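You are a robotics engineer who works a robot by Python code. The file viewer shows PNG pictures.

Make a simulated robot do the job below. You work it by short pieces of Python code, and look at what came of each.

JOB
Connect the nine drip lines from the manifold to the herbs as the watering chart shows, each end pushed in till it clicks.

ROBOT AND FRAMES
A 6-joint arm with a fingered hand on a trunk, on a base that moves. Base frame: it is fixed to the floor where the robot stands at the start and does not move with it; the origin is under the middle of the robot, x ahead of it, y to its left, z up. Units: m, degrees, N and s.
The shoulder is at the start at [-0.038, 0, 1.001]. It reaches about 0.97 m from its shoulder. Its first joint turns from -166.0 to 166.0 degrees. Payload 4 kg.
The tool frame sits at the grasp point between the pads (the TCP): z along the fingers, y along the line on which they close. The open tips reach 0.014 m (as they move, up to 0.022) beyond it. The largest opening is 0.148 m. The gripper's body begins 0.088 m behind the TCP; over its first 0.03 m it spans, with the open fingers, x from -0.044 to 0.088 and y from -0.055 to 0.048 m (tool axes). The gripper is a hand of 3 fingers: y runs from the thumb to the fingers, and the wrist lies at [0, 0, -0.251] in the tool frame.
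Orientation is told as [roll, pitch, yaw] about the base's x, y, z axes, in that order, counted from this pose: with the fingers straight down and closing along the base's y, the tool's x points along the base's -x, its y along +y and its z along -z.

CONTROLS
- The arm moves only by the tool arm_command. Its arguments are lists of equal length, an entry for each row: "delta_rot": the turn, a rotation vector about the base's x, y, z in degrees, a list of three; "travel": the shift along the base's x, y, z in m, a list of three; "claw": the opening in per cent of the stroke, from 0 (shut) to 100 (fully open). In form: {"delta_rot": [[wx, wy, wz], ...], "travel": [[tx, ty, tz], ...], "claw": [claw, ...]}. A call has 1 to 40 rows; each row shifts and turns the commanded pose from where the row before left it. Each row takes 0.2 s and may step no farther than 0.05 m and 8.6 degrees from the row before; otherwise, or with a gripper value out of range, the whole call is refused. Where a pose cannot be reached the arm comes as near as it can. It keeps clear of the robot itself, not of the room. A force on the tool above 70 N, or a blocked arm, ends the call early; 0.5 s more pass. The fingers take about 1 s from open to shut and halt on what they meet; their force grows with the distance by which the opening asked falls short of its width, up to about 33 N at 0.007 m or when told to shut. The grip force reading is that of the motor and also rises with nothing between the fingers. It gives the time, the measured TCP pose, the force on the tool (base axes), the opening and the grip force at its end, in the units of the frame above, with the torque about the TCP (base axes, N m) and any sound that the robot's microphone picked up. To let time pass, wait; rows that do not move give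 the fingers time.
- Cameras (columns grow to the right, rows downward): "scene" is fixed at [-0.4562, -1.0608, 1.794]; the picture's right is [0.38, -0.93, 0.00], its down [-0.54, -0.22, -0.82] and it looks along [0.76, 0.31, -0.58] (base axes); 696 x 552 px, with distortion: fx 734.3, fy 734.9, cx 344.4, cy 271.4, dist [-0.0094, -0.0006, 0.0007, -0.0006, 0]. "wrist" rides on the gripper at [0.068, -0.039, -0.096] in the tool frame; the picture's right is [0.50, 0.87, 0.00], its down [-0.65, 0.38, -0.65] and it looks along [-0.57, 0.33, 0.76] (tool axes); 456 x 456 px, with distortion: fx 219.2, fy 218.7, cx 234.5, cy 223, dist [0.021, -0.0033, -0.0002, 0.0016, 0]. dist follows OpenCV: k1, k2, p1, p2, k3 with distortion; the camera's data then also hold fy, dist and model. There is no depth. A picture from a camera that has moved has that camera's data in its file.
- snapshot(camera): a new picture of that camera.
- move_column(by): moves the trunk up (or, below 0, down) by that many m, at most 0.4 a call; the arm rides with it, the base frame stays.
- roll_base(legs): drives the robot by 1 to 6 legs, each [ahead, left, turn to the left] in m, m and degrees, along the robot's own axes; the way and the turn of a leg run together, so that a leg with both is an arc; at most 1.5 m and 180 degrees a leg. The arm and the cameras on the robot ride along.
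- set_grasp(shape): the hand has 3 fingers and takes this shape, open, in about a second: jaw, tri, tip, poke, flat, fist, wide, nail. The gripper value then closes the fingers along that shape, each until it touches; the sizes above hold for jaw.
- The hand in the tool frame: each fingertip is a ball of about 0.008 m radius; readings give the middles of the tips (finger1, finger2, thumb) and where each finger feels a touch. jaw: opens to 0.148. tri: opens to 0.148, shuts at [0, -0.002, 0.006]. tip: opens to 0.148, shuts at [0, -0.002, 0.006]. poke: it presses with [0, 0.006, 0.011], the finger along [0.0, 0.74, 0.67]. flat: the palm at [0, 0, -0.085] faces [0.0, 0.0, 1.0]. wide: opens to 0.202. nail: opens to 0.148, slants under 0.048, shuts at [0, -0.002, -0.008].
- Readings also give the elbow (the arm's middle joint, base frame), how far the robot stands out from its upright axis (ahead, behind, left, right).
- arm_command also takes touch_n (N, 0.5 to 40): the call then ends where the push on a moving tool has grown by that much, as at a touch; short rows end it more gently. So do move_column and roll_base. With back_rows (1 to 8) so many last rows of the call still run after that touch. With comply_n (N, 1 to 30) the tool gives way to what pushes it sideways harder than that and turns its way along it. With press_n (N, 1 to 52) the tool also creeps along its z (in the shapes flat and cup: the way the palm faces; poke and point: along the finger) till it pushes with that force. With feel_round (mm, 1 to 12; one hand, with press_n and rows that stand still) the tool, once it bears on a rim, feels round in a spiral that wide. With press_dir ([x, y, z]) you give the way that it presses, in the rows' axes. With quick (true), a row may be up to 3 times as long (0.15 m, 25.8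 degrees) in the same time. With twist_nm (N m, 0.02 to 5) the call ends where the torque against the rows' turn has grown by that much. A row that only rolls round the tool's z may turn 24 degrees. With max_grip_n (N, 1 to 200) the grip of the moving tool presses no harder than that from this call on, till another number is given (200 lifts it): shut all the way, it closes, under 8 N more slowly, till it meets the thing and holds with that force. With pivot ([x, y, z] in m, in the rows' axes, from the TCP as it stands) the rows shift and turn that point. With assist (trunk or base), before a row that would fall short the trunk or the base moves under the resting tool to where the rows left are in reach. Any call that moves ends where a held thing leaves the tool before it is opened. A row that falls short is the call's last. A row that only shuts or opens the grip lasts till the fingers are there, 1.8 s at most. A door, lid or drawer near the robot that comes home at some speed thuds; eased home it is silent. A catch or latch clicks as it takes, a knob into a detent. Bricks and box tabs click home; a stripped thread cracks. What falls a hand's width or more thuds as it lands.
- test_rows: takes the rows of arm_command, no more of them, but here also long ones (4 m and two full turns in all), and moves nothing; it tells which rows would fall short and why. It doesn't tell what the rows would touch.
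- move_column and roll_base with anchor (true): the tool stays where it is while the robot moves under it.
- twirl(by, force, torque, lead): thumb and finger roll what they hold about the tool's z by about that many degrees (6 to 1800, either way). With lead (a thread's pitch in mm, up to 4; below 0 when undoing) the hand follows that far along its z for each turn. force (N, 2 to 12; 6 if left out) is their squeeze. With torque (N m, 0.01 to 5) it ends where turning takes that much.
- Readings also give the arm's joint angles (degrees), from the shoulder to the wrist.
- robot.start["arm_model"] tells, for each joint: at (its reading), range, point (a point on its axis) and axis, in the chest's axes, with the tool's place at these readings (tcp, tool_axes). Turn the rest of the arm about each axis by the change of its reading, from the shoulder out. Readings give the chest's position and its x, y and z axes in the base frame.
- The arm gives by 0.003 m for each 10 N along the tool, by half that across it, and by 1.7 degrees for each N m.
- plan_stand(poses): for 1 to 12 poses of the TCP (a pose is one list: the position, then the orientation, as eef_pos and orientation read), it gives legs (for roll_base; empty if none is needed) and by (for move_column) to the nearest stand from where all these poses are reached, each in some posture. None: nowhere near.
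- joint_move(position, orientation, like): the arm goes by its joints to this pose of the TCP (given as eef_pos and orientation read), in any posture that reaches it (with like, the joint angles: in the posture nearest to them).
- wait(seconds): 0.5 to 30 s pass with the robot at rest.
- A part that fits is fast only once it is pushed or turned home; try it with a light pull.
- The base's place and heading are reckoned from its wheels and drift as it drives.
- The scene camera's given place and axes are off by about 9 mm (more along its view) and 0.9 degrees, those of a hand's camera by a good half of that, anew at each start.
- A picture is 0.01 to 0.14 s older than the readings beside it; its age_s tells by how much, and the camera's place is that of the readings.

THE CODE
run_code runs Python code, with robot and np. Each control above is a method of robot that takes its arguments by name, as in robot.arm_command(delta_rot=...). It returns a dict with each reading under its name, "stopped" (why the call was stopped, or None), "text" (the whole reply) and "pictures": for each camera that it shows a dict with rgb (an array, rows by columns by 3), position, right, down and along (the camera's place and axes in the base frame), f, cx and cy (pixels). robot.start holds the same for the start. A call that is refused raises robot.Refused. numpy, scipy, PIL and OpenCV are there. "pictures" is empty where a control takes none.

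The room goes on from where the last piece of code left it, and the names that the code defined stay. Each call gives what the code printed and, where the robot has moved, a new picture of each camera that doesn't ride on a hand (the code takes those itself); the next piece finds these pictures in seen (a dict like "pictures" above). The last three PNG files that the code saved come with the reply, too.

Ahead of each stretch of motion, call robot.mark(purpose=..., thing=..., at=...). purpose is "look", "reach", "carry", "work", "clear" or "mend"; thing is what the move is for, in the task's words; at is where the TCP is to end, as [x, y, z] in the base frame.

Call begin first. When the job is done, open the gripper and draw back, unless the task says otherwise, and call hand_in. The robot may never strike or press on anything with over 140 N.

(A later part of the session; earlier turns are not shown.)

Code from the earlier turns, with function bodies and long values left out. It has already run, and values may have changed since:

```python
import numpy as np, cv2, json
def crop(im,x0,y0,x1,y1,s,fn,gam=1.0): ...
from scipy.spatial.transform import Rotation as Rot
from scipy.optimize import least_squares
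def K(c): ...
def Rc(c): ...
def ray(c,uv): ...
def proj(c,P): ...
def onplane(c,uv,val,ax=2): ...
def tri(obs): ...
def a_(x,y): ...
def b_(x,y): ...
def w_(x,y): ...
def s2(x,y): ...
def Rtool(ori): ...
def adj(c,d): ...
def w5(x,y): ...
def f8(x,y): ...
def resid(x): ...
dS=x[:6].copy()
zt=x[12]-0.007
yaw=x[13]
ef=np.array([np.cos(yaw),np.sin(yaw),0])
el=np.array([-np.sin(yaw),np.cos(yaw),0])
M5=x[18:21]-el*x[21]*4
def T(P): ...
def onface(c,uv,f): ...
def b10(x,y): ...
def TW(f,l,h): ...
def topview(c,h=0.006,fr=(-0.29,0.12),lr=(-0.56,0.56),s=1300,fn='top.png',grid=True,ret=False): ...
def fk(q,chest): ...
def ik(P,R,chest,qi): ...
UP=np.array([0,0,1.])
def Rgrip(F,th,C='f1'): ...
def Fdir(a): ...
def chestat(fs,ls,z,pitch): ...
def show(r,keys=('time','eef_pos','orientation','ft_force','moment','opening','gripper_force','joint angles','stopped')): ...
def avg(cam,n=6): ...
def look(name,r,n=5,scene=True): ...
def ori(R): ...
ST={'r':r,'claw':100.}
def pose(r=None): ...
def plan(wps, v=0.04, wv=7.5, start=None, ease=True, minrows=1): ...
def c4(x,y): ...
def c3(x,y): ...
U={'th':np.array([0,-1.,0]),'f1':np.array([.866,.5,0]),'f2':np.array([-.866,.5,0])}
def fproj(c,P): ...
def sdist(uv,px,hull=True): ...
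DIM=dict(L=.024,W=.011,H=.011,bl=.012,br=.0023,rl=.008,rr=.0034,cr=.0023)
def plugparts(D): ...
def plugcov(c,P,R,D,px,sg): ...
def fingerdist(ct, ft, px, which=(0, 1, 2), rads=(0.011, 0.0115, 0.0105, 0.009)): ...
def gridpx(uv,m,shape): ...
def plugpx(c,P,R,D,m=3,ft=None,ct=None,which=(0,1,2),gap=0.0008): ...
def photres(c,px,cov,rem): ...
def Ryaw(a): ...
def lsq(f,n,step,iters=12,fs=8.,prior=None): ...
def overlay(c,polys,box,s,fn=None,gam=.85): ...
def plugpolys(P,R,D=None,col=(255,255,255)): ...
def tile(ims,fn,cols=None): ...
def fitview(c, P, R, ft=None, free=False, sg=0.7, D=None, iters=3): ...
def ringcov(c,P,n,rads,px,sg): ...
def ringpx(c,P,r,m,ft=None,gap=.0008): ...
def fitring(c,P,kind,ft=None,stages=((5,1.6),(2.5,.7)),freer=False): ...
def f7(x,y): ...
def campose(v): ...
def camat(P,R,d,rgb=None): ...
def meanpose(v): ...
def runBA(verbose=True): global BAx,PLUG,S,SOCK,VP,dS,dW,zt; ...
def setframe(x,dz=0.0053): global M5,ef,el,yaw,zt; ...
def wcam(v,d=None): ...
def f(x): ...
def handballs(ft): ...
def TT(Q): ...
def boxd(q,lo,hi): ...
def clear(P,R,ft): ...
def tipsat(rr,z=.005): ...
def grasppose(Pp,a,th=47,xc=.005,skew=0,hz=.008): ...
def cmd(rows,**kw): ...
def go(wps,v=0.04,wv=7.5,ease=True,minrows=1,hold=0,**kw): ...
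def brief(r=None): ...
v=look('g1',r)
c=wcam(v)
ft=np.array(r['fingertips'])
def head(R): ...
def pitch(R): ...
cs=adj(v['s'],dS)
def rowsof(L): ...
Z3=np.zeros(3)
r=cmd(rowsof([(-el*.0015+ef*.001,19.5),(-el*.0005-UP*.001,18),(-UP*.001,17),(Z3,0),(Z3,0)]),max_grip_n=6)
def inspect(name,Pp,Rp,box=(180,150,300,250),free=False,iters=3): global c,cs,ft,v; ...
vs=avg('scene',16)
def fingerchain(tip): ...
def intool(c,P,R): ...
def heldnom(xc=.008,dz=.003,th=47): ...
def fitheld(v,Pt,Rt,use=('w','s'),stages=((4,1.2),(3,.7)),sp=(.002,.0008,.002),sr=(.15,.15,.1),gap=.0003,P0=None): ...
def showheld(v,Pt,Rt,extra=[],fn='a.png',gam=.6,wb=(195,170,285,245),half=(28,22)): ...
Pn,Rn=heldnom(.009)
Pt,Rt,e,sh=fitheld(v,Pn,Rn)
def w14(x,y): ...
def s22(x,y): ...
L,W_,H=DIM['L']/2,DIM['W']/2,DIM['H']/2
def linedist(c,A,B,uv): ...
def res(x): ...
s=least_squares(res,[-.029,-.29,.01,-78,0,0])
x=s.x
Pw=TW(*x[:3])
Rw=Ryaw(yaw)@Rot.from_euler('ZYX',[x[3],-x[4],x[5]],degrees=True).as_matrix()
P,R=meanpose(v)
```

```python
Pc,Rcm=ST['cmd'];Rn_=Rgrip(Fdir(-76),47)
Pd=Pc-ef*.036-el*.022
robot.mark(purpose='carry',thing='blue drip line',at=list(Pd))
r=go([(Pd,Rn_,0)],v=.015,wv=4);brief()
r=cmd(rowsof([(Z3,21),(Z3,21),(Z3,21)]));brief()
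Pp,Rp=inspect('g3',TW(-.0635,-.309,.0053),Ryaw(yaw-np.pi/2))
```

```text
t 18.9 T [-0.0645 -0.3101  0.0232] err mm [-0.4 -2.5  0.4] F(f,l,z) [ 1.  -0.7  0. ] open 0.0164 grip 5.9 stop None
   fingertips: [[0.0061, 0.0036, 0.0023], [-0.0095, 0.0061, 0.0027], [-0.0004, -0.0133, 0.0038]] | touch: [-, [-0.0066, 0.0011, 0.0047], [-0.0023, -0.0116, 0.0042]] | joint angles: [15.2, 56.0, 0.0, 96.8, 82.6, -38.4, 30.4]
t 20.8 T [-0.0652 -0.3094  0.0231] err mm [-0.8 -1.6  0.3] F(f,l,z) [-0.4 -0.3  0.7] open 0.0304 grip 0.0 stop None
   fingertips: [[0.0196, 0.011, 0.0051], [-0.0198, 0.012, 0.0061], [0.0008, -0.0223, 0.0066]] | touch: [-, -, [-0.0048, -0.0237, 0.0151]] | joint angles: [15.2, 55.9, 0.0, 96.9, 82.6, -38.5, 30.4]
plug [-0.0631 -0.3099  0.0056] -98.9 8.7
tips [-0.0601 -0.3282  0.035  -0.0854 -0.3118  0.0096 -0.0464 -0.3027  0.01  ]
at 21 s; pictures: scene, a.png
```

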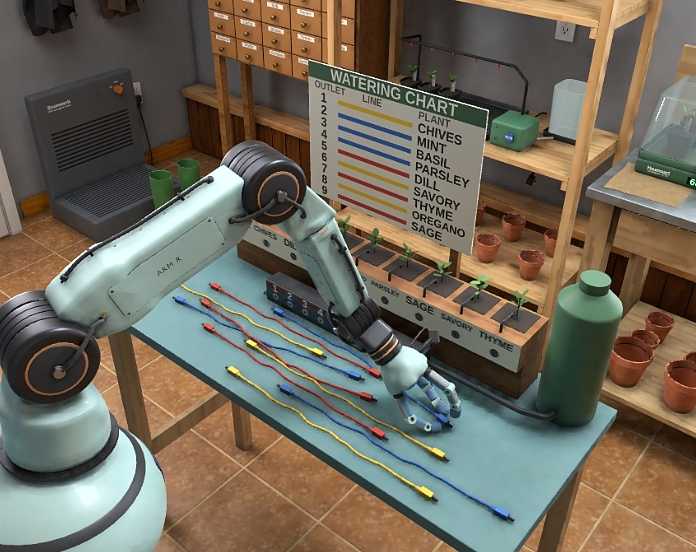

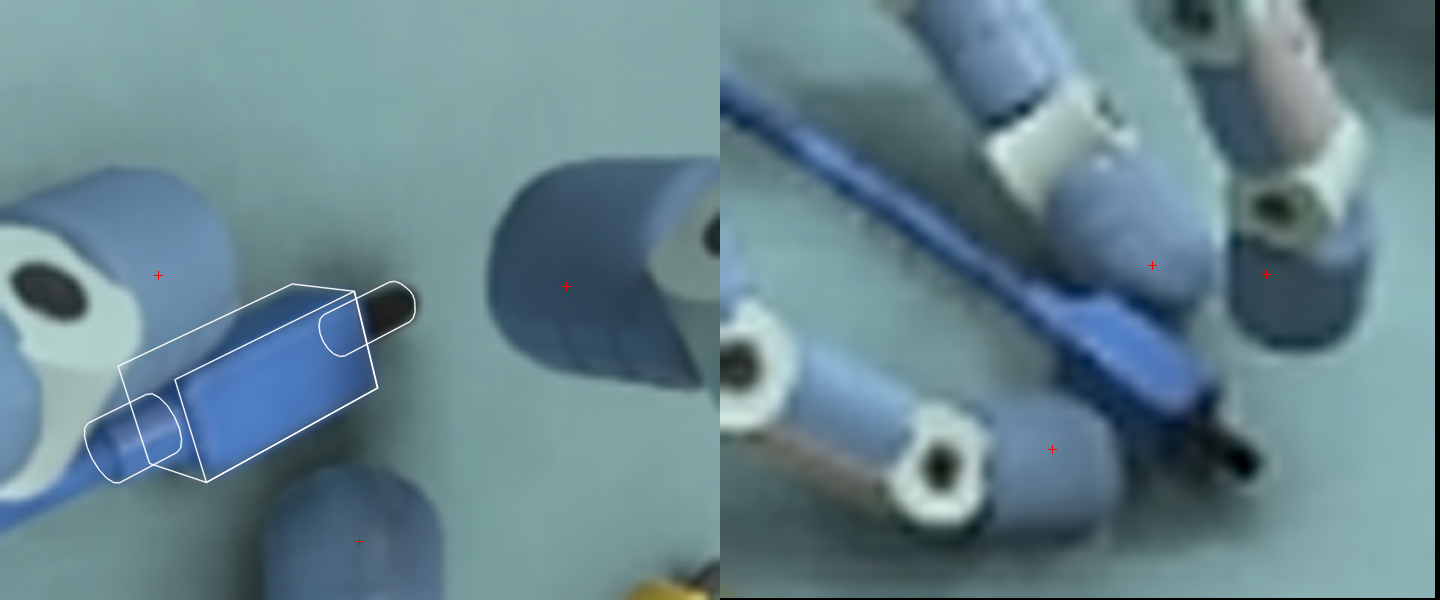

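```python
TH19=np.array([-.0003,-.0196,.0057]);F219=np.array([-.0138,.0085,.0044]);AB19=(TH19+F219)/2
def plugframe(th=47):
    left=TH19-F219;left/=np.linalg.norm(left);t=np.radians(th);f=np.cos(t)*U['f1']+np.sin(t)*np.array([0,0,1.]);f-=left*(f@left);f/=np.linalg.norm(f)
    return np.c_[f,left,np.cross(f,left)]
def grasp2(Pp,a,th=47,xc=.005,skew=0,hz=.0104):
    R=Ryaw(yaw+np.radians(a+skew))@plugframe(th).T;Q=np.array(Pp)+Fdir(a)*(xc-.0006-DIM['L']/2);Q[2]=zt+hz
    return Q-R@AB19,R
def resync(k=1.):
    P,R=meanpose(v);Pc,Rc_=ST['cmd'];ST['cmd']=(Pc+k*(P-Pc),Rot.from_rotvec(k*Rot.from_matrix(R@Rc_.T).as_rotvec()).as_matrix()@Rc_)
resync()
Pg,Rg=grasp2(Pp,head(Rp));print(clear(Pg,Rg,tipsat(.02)),T(Pg),T(ST['cmd'][0]))
robot.mark(purpose='reach',thing='blue drip line',at=list(Pg))
r=go([(Pg+UP*.0035,Rg,21)],v=.004,wv=6);brief()
r=cmd(rowsof([(-UP*.0015,18.8),(-UP*.002,18.8),(Z3,18.8),(Z3,18.8)]));brief()
Pp,Rp=inspect('g4',Pp,Rp,iters=2)
```

```text
{'man': (np.float64(20.4), 'palm'), 'hose': (np.float64(22.6), 'th0'), 'table': (np.float64(-0.9), 'f22')} [-0.0644 -0.3046  0.0202] [-0.065  -0.3098  0.022 ]
t 22.5 T [-0.0653 -0.3042  0.024 ] err mm [-0.6  0.7  0.3] F(f,l,z) [-0.2  0.8  0.9] open 0.031 grip 0.1 stop None
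   fingertips: [[0.0196, 0.011, 0.0051], [-0.0198, 0.012, 0.0061], [-0.0002, -0.0241, 0.0059]] | touch: [-, [-0.0281, 0.0107, 0.0109], -] | joint angles: [12.5, 60.9, 0.0, 82.1, 112.3, -50.5, 23.9]
t 23.8 T [-0.0651 -0.3047  0.023 ] err mm [-0.6  0.1  2.8] F(f,l,z) [ 0.2 -0.1  2.8] open 0.0269 grip 0.1 stop None
   fingertips: [[0.0185, 0.0115, 0.006], [-0.0158, 0.0105, 0.0042], [-0.0007, -0.0212, 0.0058]] | touch: [-, [-0.0239, 0.0094, 0.0105], [-0.0043, -0.0234, 0.0155]] | joint angles: [12.5, 61.2, 0.0, 81.9, 112.1, -50.5, 24.1]
plug [-0.064  -0.31    0.0062] -108.3 13.1
tips [-0.0706 -0.323   0.0336 -0.0811 -0.2988  0.0116 -0.0464 -0.3043  0.0111]
at 24 s; pictures: scene, a.png
```

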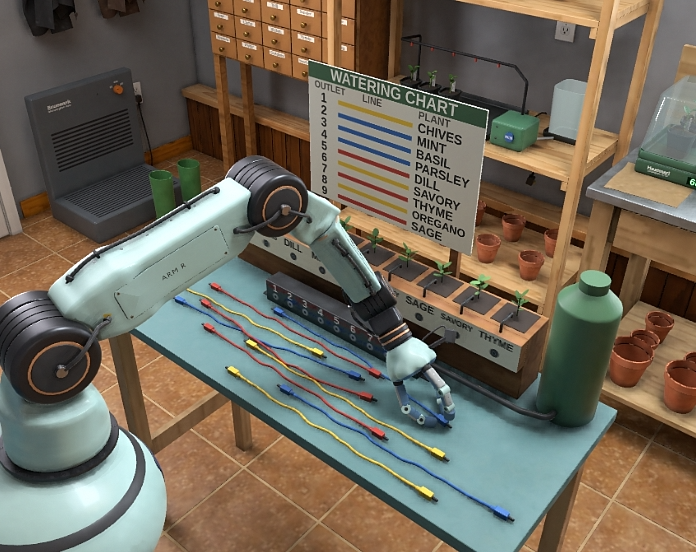

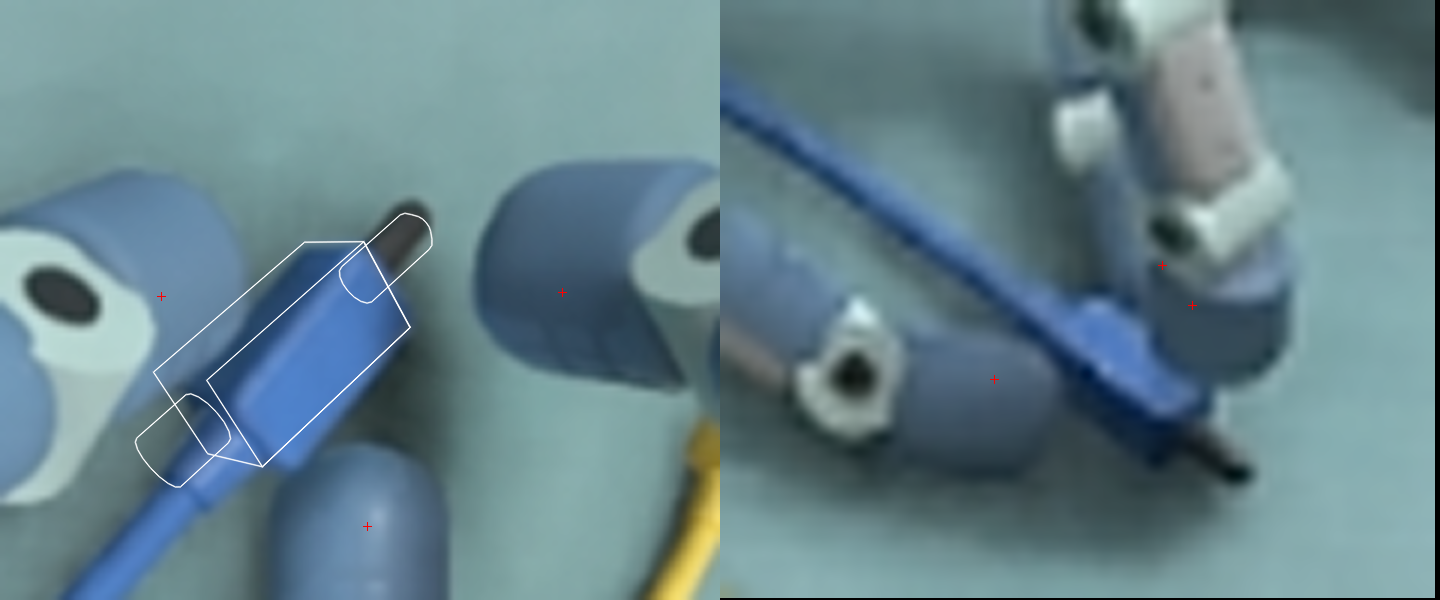

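```python
r=cmd(rowsof([(Z3,0),(Z3,0)]),max_grip_n=12);brief()
v=look('g5',r);c=wcam(v);cs=adj(v['s'],dS);P,R=meanpose(v);ft=np.array(r['fingertips']);print(TT(P+ft@R.T))
Pw=TW(-.0633,-.310,.0075);Rw=Ryaw(yaw+np.radians(-99))
showheld(v,R.T@(Pw-P),R.T@Rw)
```

```text
t 24.7 T [-0.0648 -0.3047  0.0203] err mm [-0.3 -0.   0.1] F(f,l,z) [0.2 0.3 1.8] open 0.0099 grip 0.1 stop None
   fingertips: [[0.0107, 0.0068, 0.0062], [-0.0117, 0.0082, 0.0074], [0.0004, -0.0136, 0.0064]] | touch: [-, [-0.0116, 0.0026, 0.0083], [-0.003, -0.0075, 0.0061]] | joint angles: [12.5, 61.3, 0.0, 81.9, 112.1, -50.4, 24.2]
[[-0.0682 -0.3178  0.0252]
 [-0.0772 -0.3042  0.0098]
 [-0.0526 -0.3076  0.0121]]
held at [-0.0633 -0.31    0.0075] head -99.0 pitch -0.0 roll 0.0
at 25 s; pictures: scene, a.png
```

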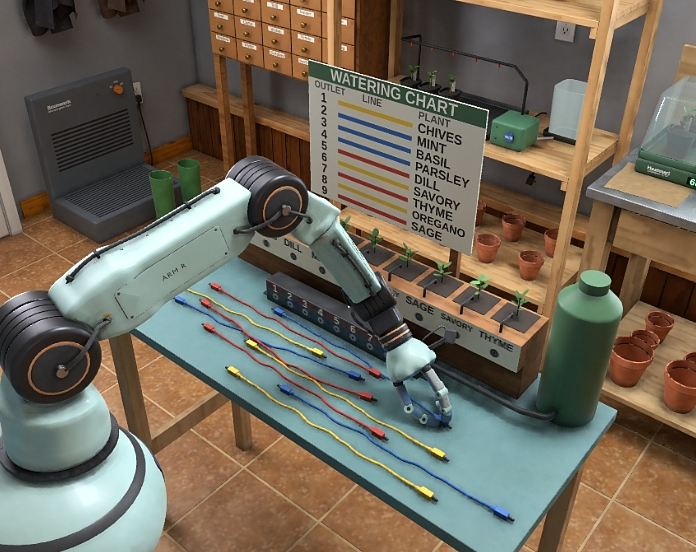

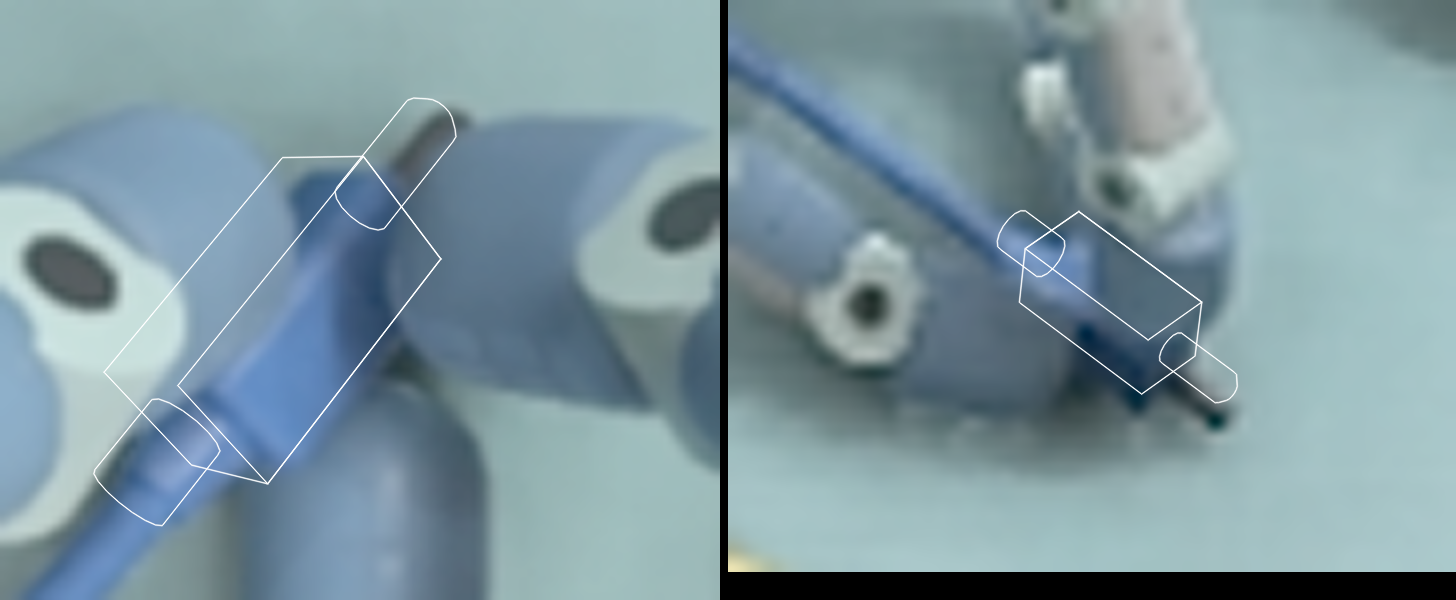

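```python
def wait(s=.5):
    r=robot.wait(seconds=s);ST['r']=r;return r
r=wait();brief()
v=look('g5',r);c=wcam(v);cs=adj(v['s'],dS);P,R=meanpose(v);ft=np.array(r['fingertips']);print(TT(P+ft@R.T))
Pt,Rt,e,sh=fitheld(v,R.T@(TW(-.065,-.310,.0065)-P),R.T@Rw,sp=(.002,.0015,.002));print(e,sh)
showheld(v,Pt,Rt);print((ft-Pt)@Rt*1000)
```

```text
t 25.2 T [-0.0649 -0.305   0.0205] err mm [-0.5 -0.2  0.3] F(f,l,z) [ 0.  -0.6  1.1] open 0.0099 grip 8.4 stop None
   fingertips: [[0.0057, 0.0023, 0.0037], [-0.0106, 0.007, 0.0062], [0.0003, -0.014, 0.0048]] | touch: [[-0.0001, 0.0042, 0.0129], [-0.0081, 0.0019, 0.0069], [-0.0035, -0.0093, 0.0052]] | joint angles: [12.5, 61.3, 0.0, 81.9, 112.0, -50.5, 24.2]
[[-0.0656 -0.3122  0.0226]
 [-0.0757 -0.3041  0.0113]
 [-0.0523 -0.3065  0.0133]]
8.575114669186206 [0.4079 0.2788]
held at [-0.0657 -0.3122  0.0071] head -99.9 pitch -8.5 roll -3.1
[[ -2.3636  -0.7578  15.2866]
 [ -6.8781 -11.443    2.6582]
 [ -8.7549  11.9926   5.6617]]
at 25 s; pictures: scene, a.png
```

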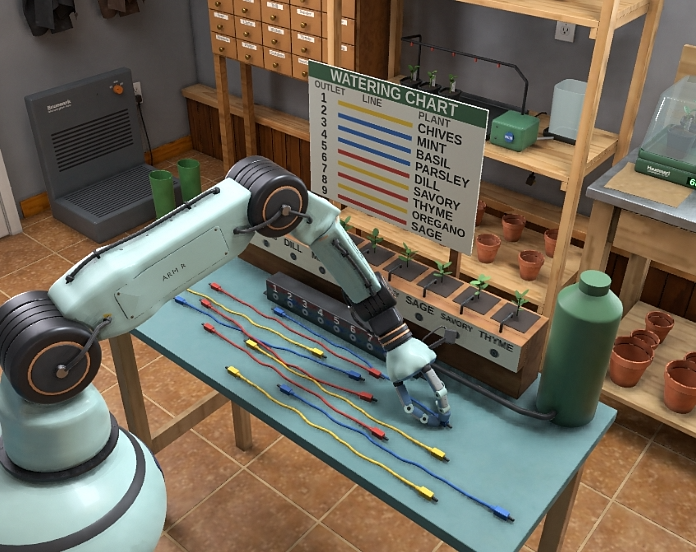

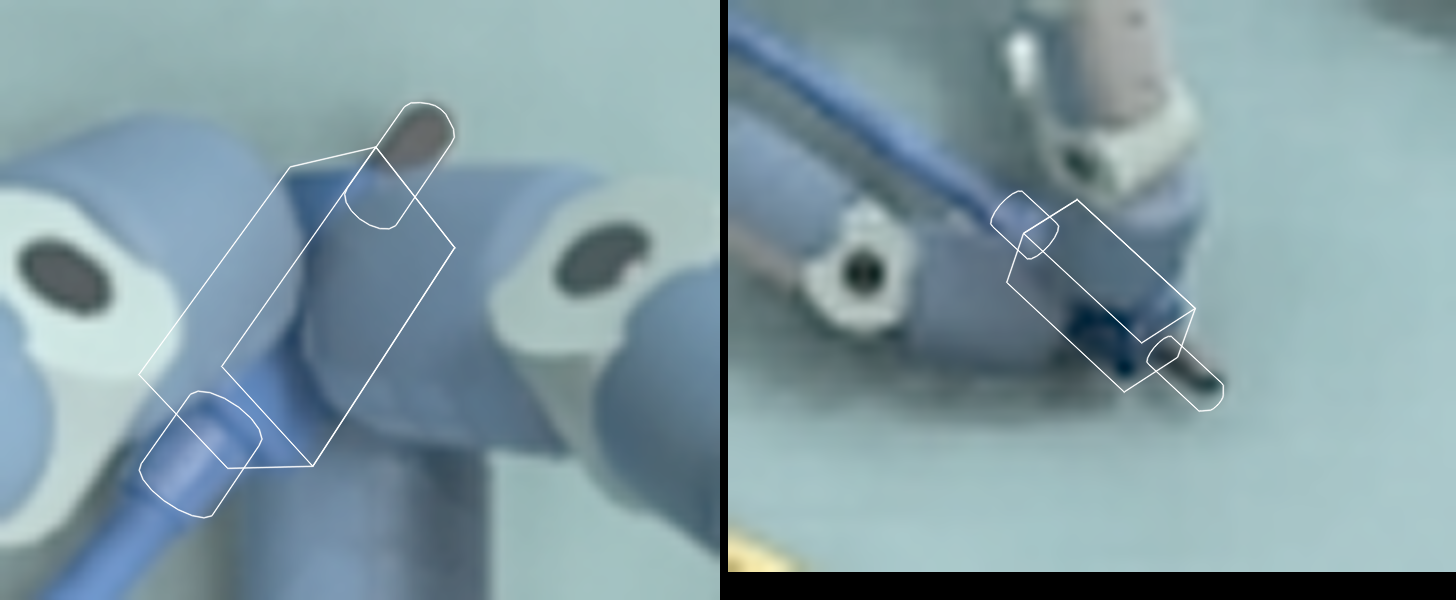

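```python
Pc,Rcm=ST['cmd']
robot.mark(purpose='carry',thing='blue drip line',at=list(TW(-.03,.09,.03)))
r=go([(Pc+UP*.05+el*.012-ef*.005,None,0)],v=.025);brief()
def held(name,Pt,Rt,show=True,**kw):
    global v,c,cs,ft
    v=look(name,ST['r']);c=wcam(v);cs=adj(v['s'],dS);ft=np.array(ST['r']['fingertips'])
    Pt,Rt,e,sh=fitheld(v,Pt,Rt,**kw);Rn=plugframe()
    print('fit e %.1f'%e,sh,'in hand',(Rn.T@(Pt-AB19)*1000).round(1),'rpy',np.degrees(Rot.from_matrix(Rn.T@Rt).as_rotvec()).round(1),'tips',((ft-Pt)@Rt*1000).round(1).ravel())
    if show: showheld(v,Pt,Rt)
    return Pt,Rt
Pt,Rt=held('c0',Pt,Rt,sr=(.15,.3,.1))
```

```text
t 26.6 T [-0.0687 -0.2929  0.0723] err mm [ 0.6 -0.5  2.1] F(f,l,z) [ 0.2 -0.  -0.4] open 0.0095 grip 12.3 stop None
   fingertips: [[0.0029, 0.0007, 0.0031], [-0.0099, 0.0079, 0.006], [-0.0004, -0.013, 0.005]] | touch: [[-0.003, 0.0014, 0.0085], [-0.0074, 0.0028, 0.0046], [-0.0021, -0.0087, 0.005]] | joint angles: [11.6, 54.4, 0.0, 86.7, 114.2, -51.7, 22.0]
fit e 13.7 [ 0.486  -0.0597] in hand [10.5 -1.9 -2. ] rpy [-13.9  15.5  -1.8] tips [ -7.   -2.4  10.1  -7.1 -11.9  -1.5 -10.5  10.1   4.3]
held at [-0.0701 -0.3012  0.0599] head -102.8 pitch -15.1 roll -14.4
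at 27 s; pictures: scene, a.png
```

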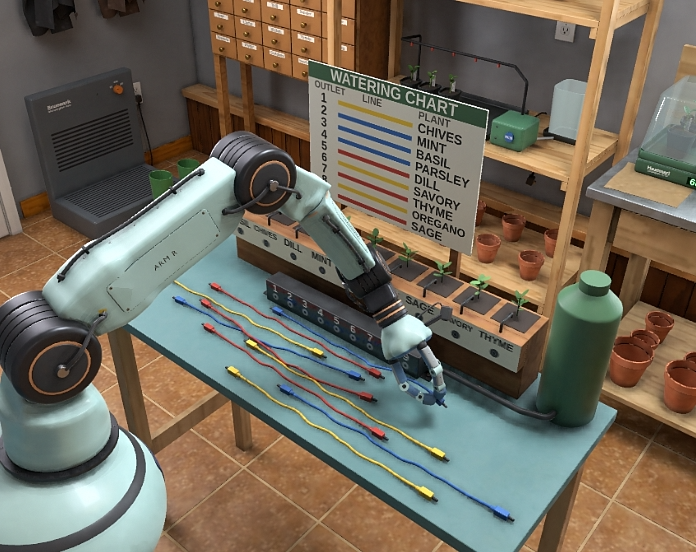

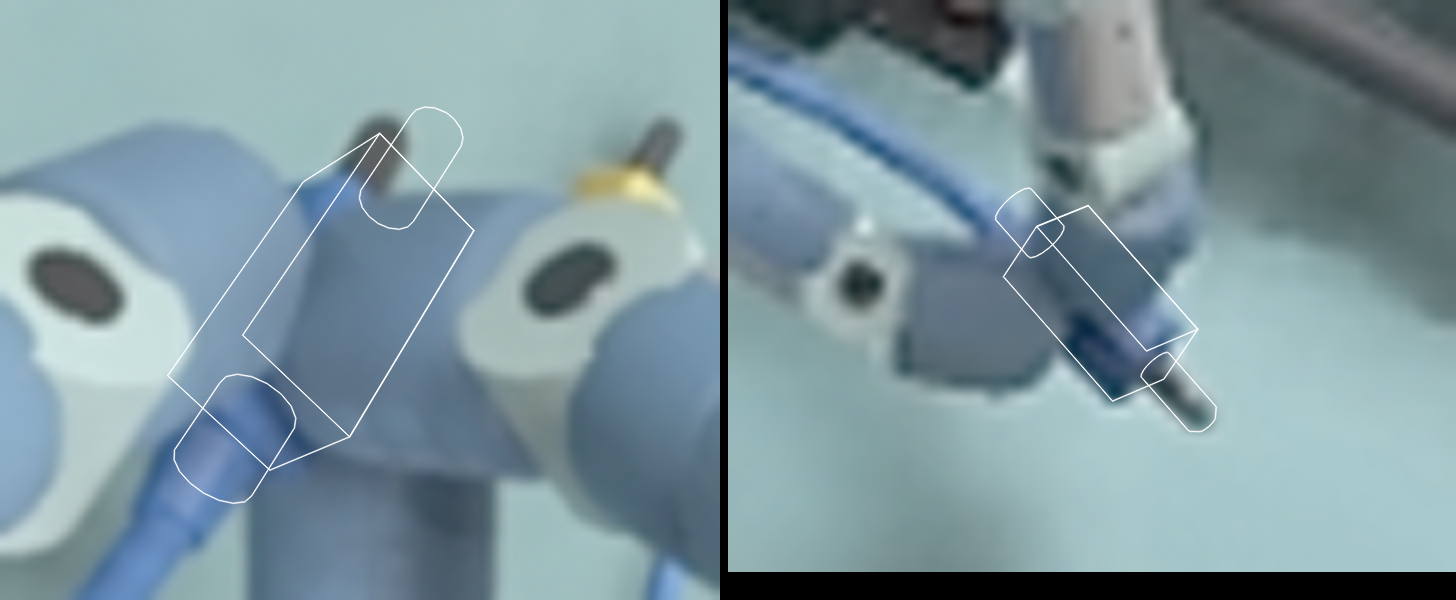

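```python
def heldguess(ft,pit=0,xc=.0045,dz=.004):
    ft=np.array(ft);Rn=plugframe();Rt=Rn@Rot.from_euler('y',-pit,degrees=True).as_matrix()
    return (ft[1]+ft[2])/2+Rt@np.array([DIM['L']/2-xc,0,-dz]),Rt
def heldcost(v,Pt,Rt,pxs=None):
    P,R=meanpose(v);ft=np.array(v['r']['fingertips']);o=[]
    for c,half in((intool(wcam(v),P,R),32),(intool(adj(v['s'],dS),P,R),16)):
        px=plugpx(c,Pt,Rt,DIM,3,ft,c,(0,1,2),.0003);e=photres(c,px,*plugcov(c,Pt,Rt,DIM,px,.7)) if len(px)>15 else np.array([0.]);o.append((len(px),round(float(np.sqrt(np.mean(e**2))),1)))
    return o
for pit in(-15,-25,-35):
  for xc in(.003,.006):
    P0_,R0_=heldguess(ft,pit,xc);Pa,Ra,e,sh=fitheld(v,P0_,R0_,sp=(.002,.001,.002),sr=(.1,.3,.1));Rn=plugframe()
    print(pit,xc,round(e,1),sh,(Rn.T@(Pa-AB19)*1000).round(1),np.degrees(Rot.from_matrix(Rn.T@Ra).as_rotvec()).round(1),heldcost(v,Pa,Ra))
P0_,R0_=heldguess(ft,-25,.0045);Pt,Rt,e,sh=fitheld(v,P0_,R0_,sp=(.002,.001,.002),sr=(.1,.3,.1));showheld(v,Pt,Rt);print(((ft-Pt)@Rt*1000).round(1))
```

```text
-15 0.003 11.6 [-0.3034  0.1148] [ 7.8 -2.3 -4.4] [ 1.2 16.9  2.3] [(446, 10.5), (190, 14.3)]
-15 0.006 11.6 [-0.3136 -0.1282] [ 7.2 -2.2 -4.8] [ 7.7 14.   2. ] [(470, 9.5), (189, 14.3)]
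-25 0.003 11.5 [-0.2967  0.1501] [ 7.8 -2.3 -4.5] [ 1.9 16.8  2.3] [(445, 10.5), (190, 14.4)]
-25 0.006 11.3 [-0.2987  0.0543] [ 7.9 -2.5 -3.9] [ 3.6 18.3  2.8] [(434, 10.4), (192, 14.1)]
-35 0.003 13.0 [ 0.4084 -0.2012] [ 8.7 -2.  -9.6] [10.5 28.2  0.6] [(347, 11.1), (209, 17.9)]
-35 0.006 11.3 [-0.3154  0.0216] [ 7.9 -2.5 -4. ] [ 3.8 18.2  2.7] [(436, 10.5), (194, 14.0)]
held at [-0.0702 -0.2983  0.0576] head -95.9 pitch -16.3 roll 3.8
[[ -5.    2.1  13.2]
 [ -6.3 -10.3   4.9]
 [ -7.1  12.6   4. ]]
at 27 s; pictures: a.png
```

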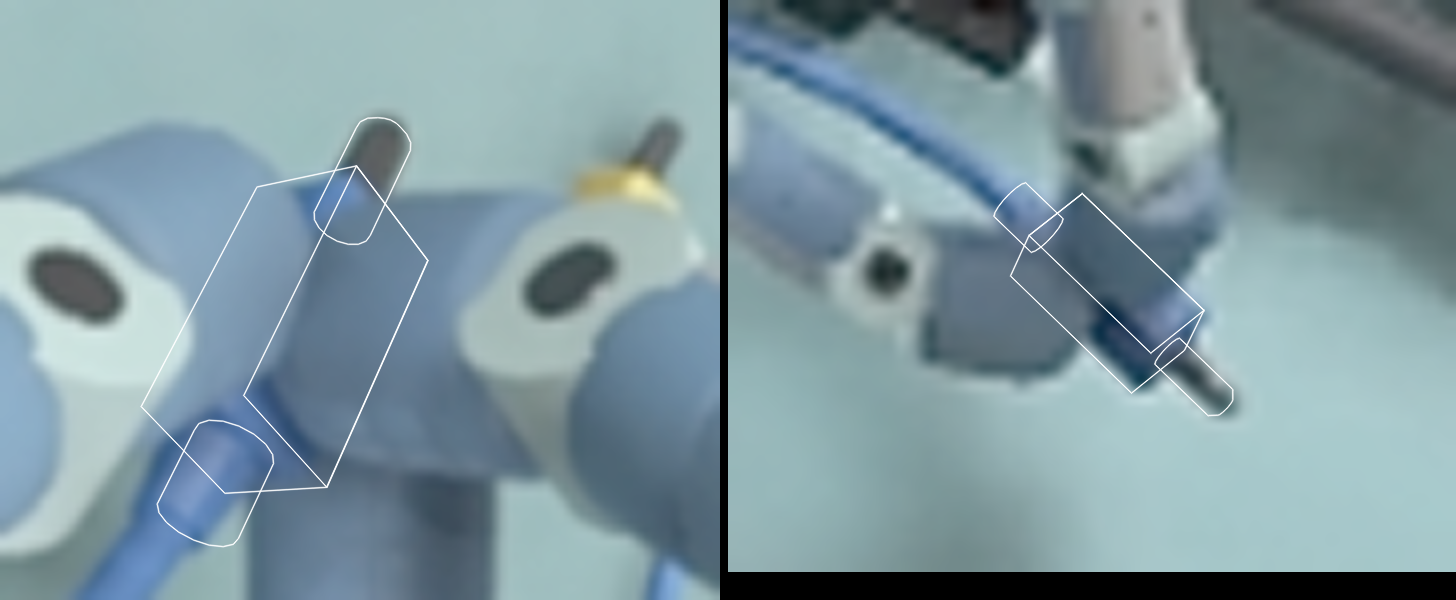

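```python
def Rplug(a,p=0,ro=0): return Ryaw(yaw)@Rot.from_euler('ZYX',[a,-p,ro],degrees=True).as_matrix()
def toolfor(Pp,Rp): R=Rp@Rt.T;return np.array(Pp)-R@Pt,R
def wp(f,l,h,a,p=0,cl=None): return (*toolfor(TW(f,l,h),Rplug(a,p)),cl)
CH=(np.array(r['chest position']),np.array(r['chest axes']).T)
def check(wps,v=.04,wv=7.5,ft_=None,every=3):
    rows=plan(wps,v,wv,start=ST['cmd']);P,R=ST['cmd'];q=np.array(ST['r']['joint angles']);Q=[];worst={};emax=0
    for t,w in zip(rows['travel'],rows['delta_rot']):
        P=P+t;R=Rot.from_rotvec(w,degrees=True).as_matrix()@R;q,e=ik(P,R,CH,q);Q.append(q);emax=max(emax,e)
        for k,(d,n) in clear(P,R,ft if ft_ is None else ft_).items():
            if k not in worst or d<worst[k][0]: worst[k]=(float(d),n,len(Q))
    Q=np.array(Q);print('rows',len(Q),'min',Q.min(0).round(),'max',Q.max(0).round(),'step',np.abs(np.diff(Q,axis=0)).max().round(1) if len(Q)>1 else 0,'ikerr %.4f'%emax,worst)
    return rows
topview(cs,fn='top.png')
wps=[wp(-.07,-.17,.26,-65,10),wp(-.06,.02,.43,-25,35),wp(-.035,.17,.51,0,42),wp(-.02,.49,.515,30,42)]
rows=check(wps);print(robot.test_rows(**rows)['text'])
```

```text
rows 26 min [-47.   9.   0.  90.  19. -84.  24.] max [ 10.  52.   0. 136. 111. -53.  46.] step 5.6 ikerr 0.0000 {}
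every row is in reach
fingertips at the last pose, as now bent (base frame): [[0.797, -0.106, 1.319], [0.803, -0.117, 1.313], [0.799, -0.094, 1.312]]
at 27 s; pictures: scene, top.png
```

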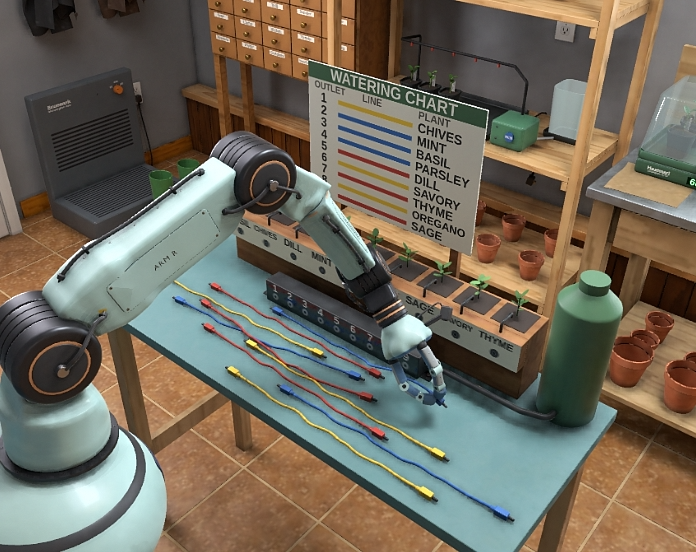

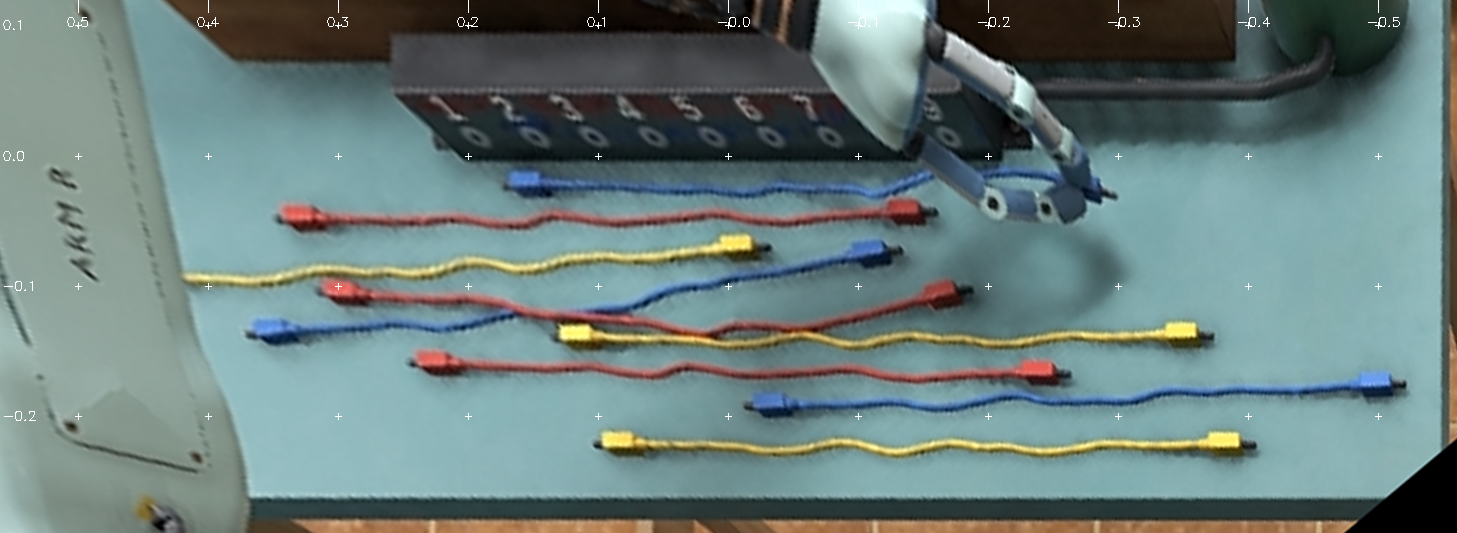

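```python
r=go(wps);brief()
v=look('c1',r);crop(v['w']['rgb'],0,0,456,456,2,'w.png',0.8)
```

```text
t 32.3 T [-0.0344  0.4839  0.519 ] err mm [-0.8  0.3  1.1] F(f,l,z) [-0.9  0.5  0. ] open 0.0099 grip 12.3 stop None
   fingertips: [[0.0029, 0.0007, 0.0031], [-0.0101, 0.0063, 0.0052], [-0.0004, -0.013, 0.005]] | touch: [[-0.003, -0.0005, 0.0086], [-0.0071, 0.003, 0.0056], [-0.0019, -0.008, 0.0046]] | joint angles: [-46.8, 27.1, 0.0, 101.3, 19.0, -61.3, 44.1]
at 37 s; pictures: scene, w.png
```

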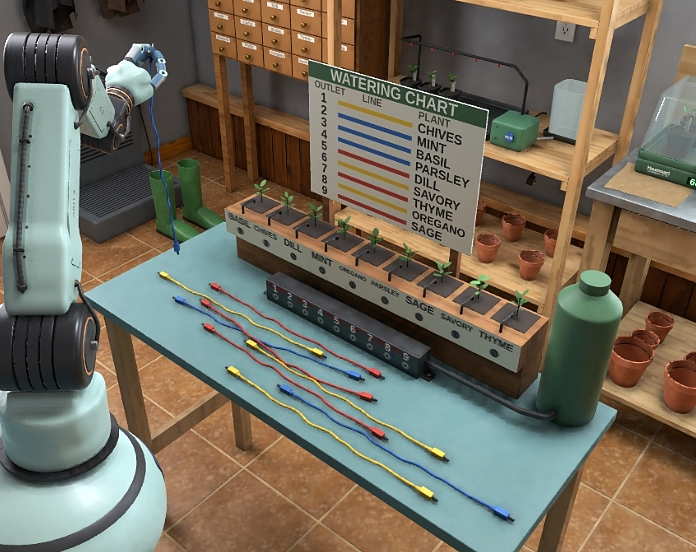

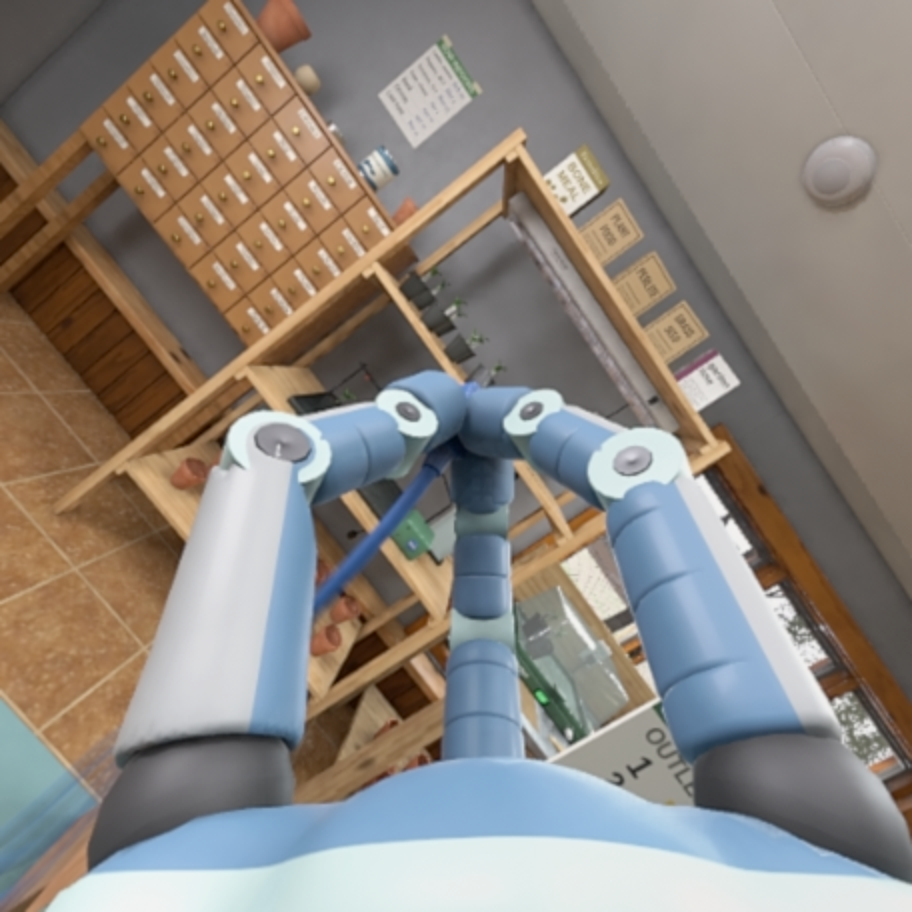

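```python
cs=adj(avg('scene',3),dS);crop(cs['rgb'],110,30,250,300,4,'a.png',.8)
for h in(.04,.05,.06,.07,.08): print(T(onplane(cs,(176.5,248),zt+h)))
for h in(.40,.42,.44,.46): print(T(onplane(cs,(152,108),zt+h)))
```

```text
[-0.0301  0.4794  0.04  ]
[-0.0395  0.4661  0.05  ]
[-0.049   0.4528  0.06  ]
[-0.0584  0.4395  0.07  ]
[-0.0679  0.4262  0.08  ]
[-0.0441  0.4765  0.4   ]
[-0.074   0.4338  0.42  ]
[-0.104   0.3912  0.44  ]
[-0.1339  0.3485  0.46  ]
at 41 s; pictures: a.png
```

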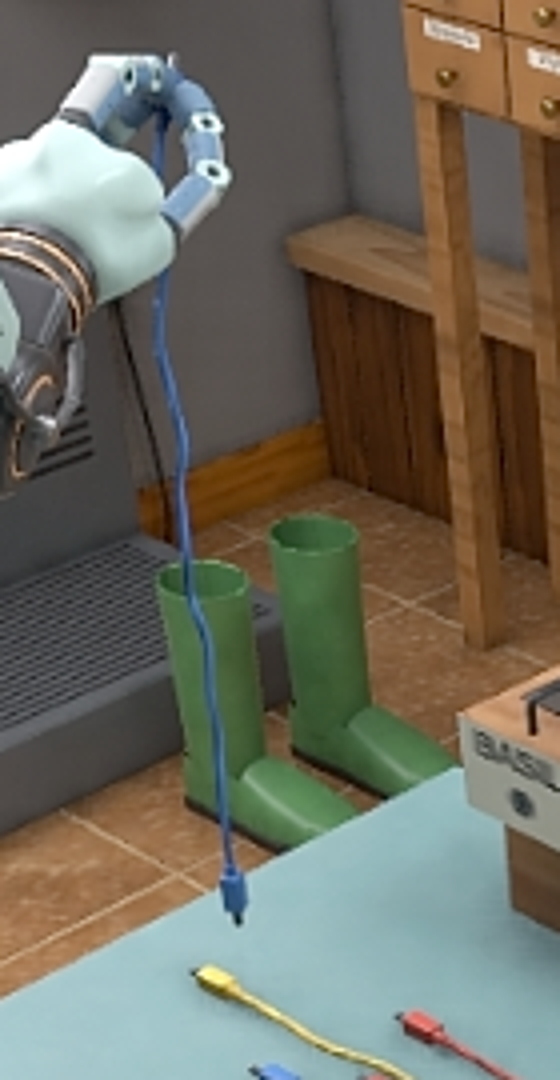

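```python
def ml(n): return float(T(SOCK[('m',n-1)])[1])
HM=T(M5)[2]
wps=[wp(-.018,.495,.478,28,42),wp(-.025,.40,.455,15,42),wp(-.035,.26,.385,0,35),wp(-.05,.135,.235,-5,15),wp(-.052,.093,.09,0,2),wp(-.043,ml(3),HM+.006,0,0)]
rows=check(wps,v=.035)
robot.mark(purpose='carry',thing='blue drip line to outlet 3',at=list(wps[-1][0]))
r=go(wps,v=.035,hold=2);brief()
Pt,Rt=held('i0',Pt,Rt,show=False,sp=(.002,.001,.002),sr=(.1,.3,.1))
def ringpoly(P,r): an=np.linspace(0,2*np.pi,33);return P+(np.outer(np.cos(an),el)+np.outer(np.sin(an),UP))*r
ex=[(ringpoly(SOCK[('m',i)],.0075),(255,255,0),'line') for i in range(9)]
showheld(v,Pt,Rt,ex,wb=(150,110,330,260),half=(45,36));crop(v['w']['rgb'],0,0,456,456,2,'w.png',0.8)
```

```text
rows 22 min [-48.  27.   0. 100.  17. -83.  41.] max [-15.  56.   0. 136.  42. -63.  62.] step 5.1 ikerr 0.0000 {'table': (22.8, 'th2', 22)}
t 45.8 T [-0.0495  0.0924  0.0377] err mm [ 2.9  0.6 -1.8] F(f,l,z) [ 0.4 -0.1 -0.5] open 0.0094 grip 9.0 stop None
   fingertips: [[0.0004, 0.0003, 0.0017], [-0.0101, 0.0063, 0.0052], [-0.0004, -0.013, 0.005]] | touch: [[-0.0037, -0.002, 0.0058], [-0.0073, 0.0028, 0.0048], [-0.0027, -0.0089, 0.0047]] | joint angles: [-15.6, 56.5, 0.0, 125.5, 17.5, -71.1, 62.2]
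fit e 14.4 [0.0395 0.4887] in hand [ 7.4 -1.7 -1.4] rpy [-6.9  4.6  5.4] tips [-4.4 -1.3 10.  -6.4 -9.9  1.  -5.1 11.3  4.6]
held at [-0.042   0.0918  0.0288] head 2.6 pitch 11.3 roll -11.8
at 46 s; pictures: scene, a.png, w.png
```

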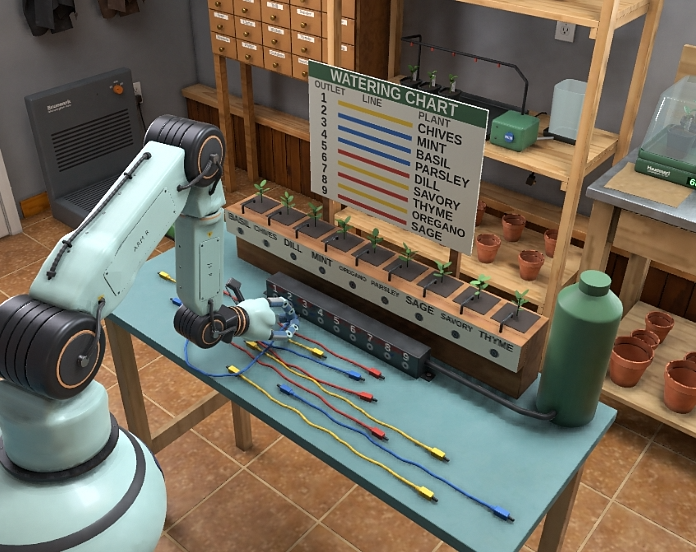

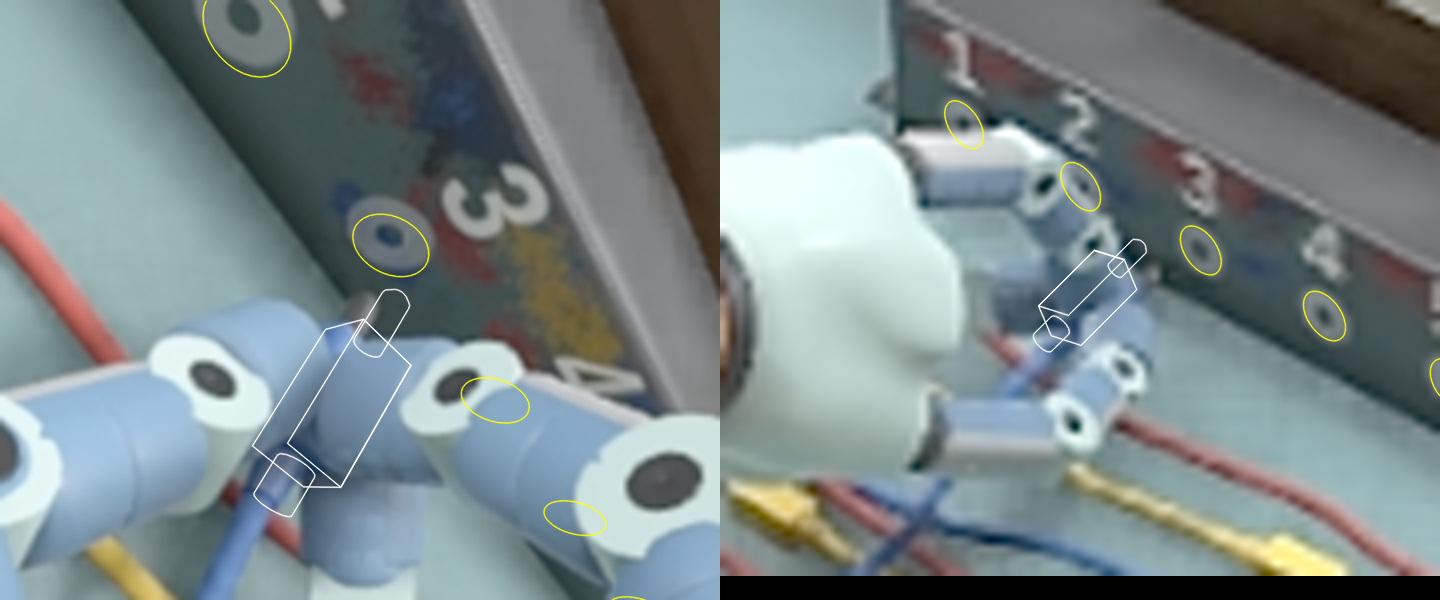

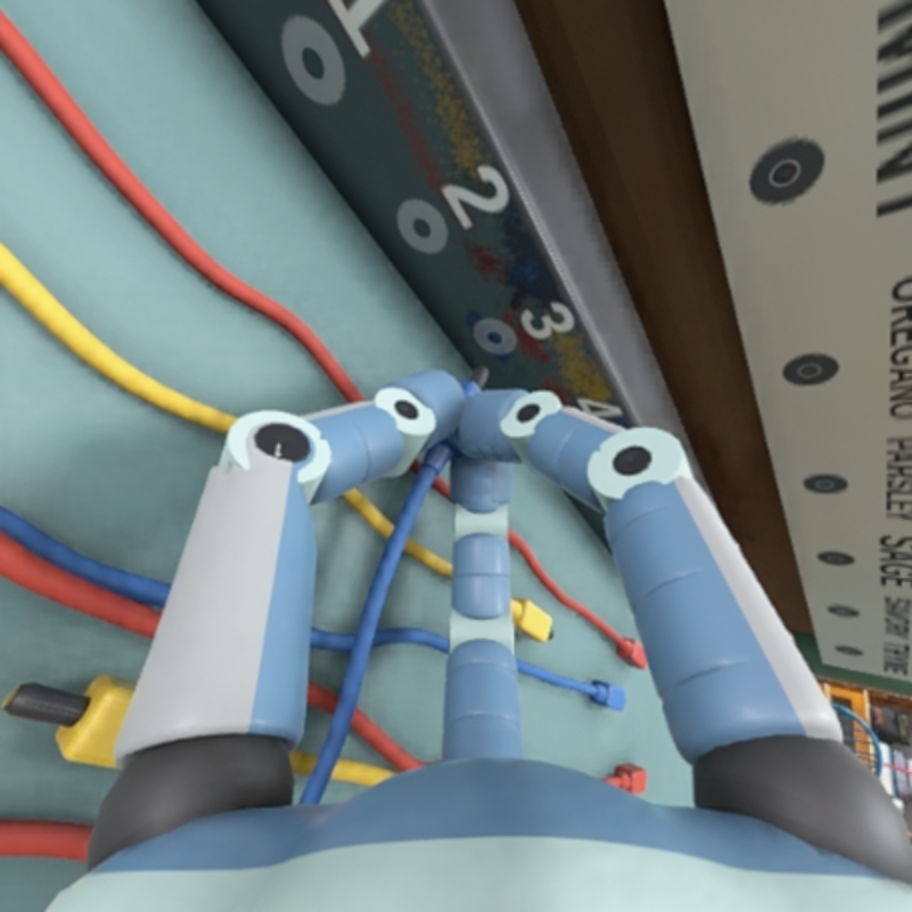

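```python
vs=avg('scene',12);vw=avg('wrist',8)
crop(vs['rgb'],145,255,345,405,7,'b.png',.8)
a=overlay(vw,[],(205,150,275,250),9,gam=.6);b=overlay(vs,[],(272,305,317,355),18,gam=.6);tile([a,b],'a.png')
```

```text
at 46 s; pictures: b.png, a.png
```

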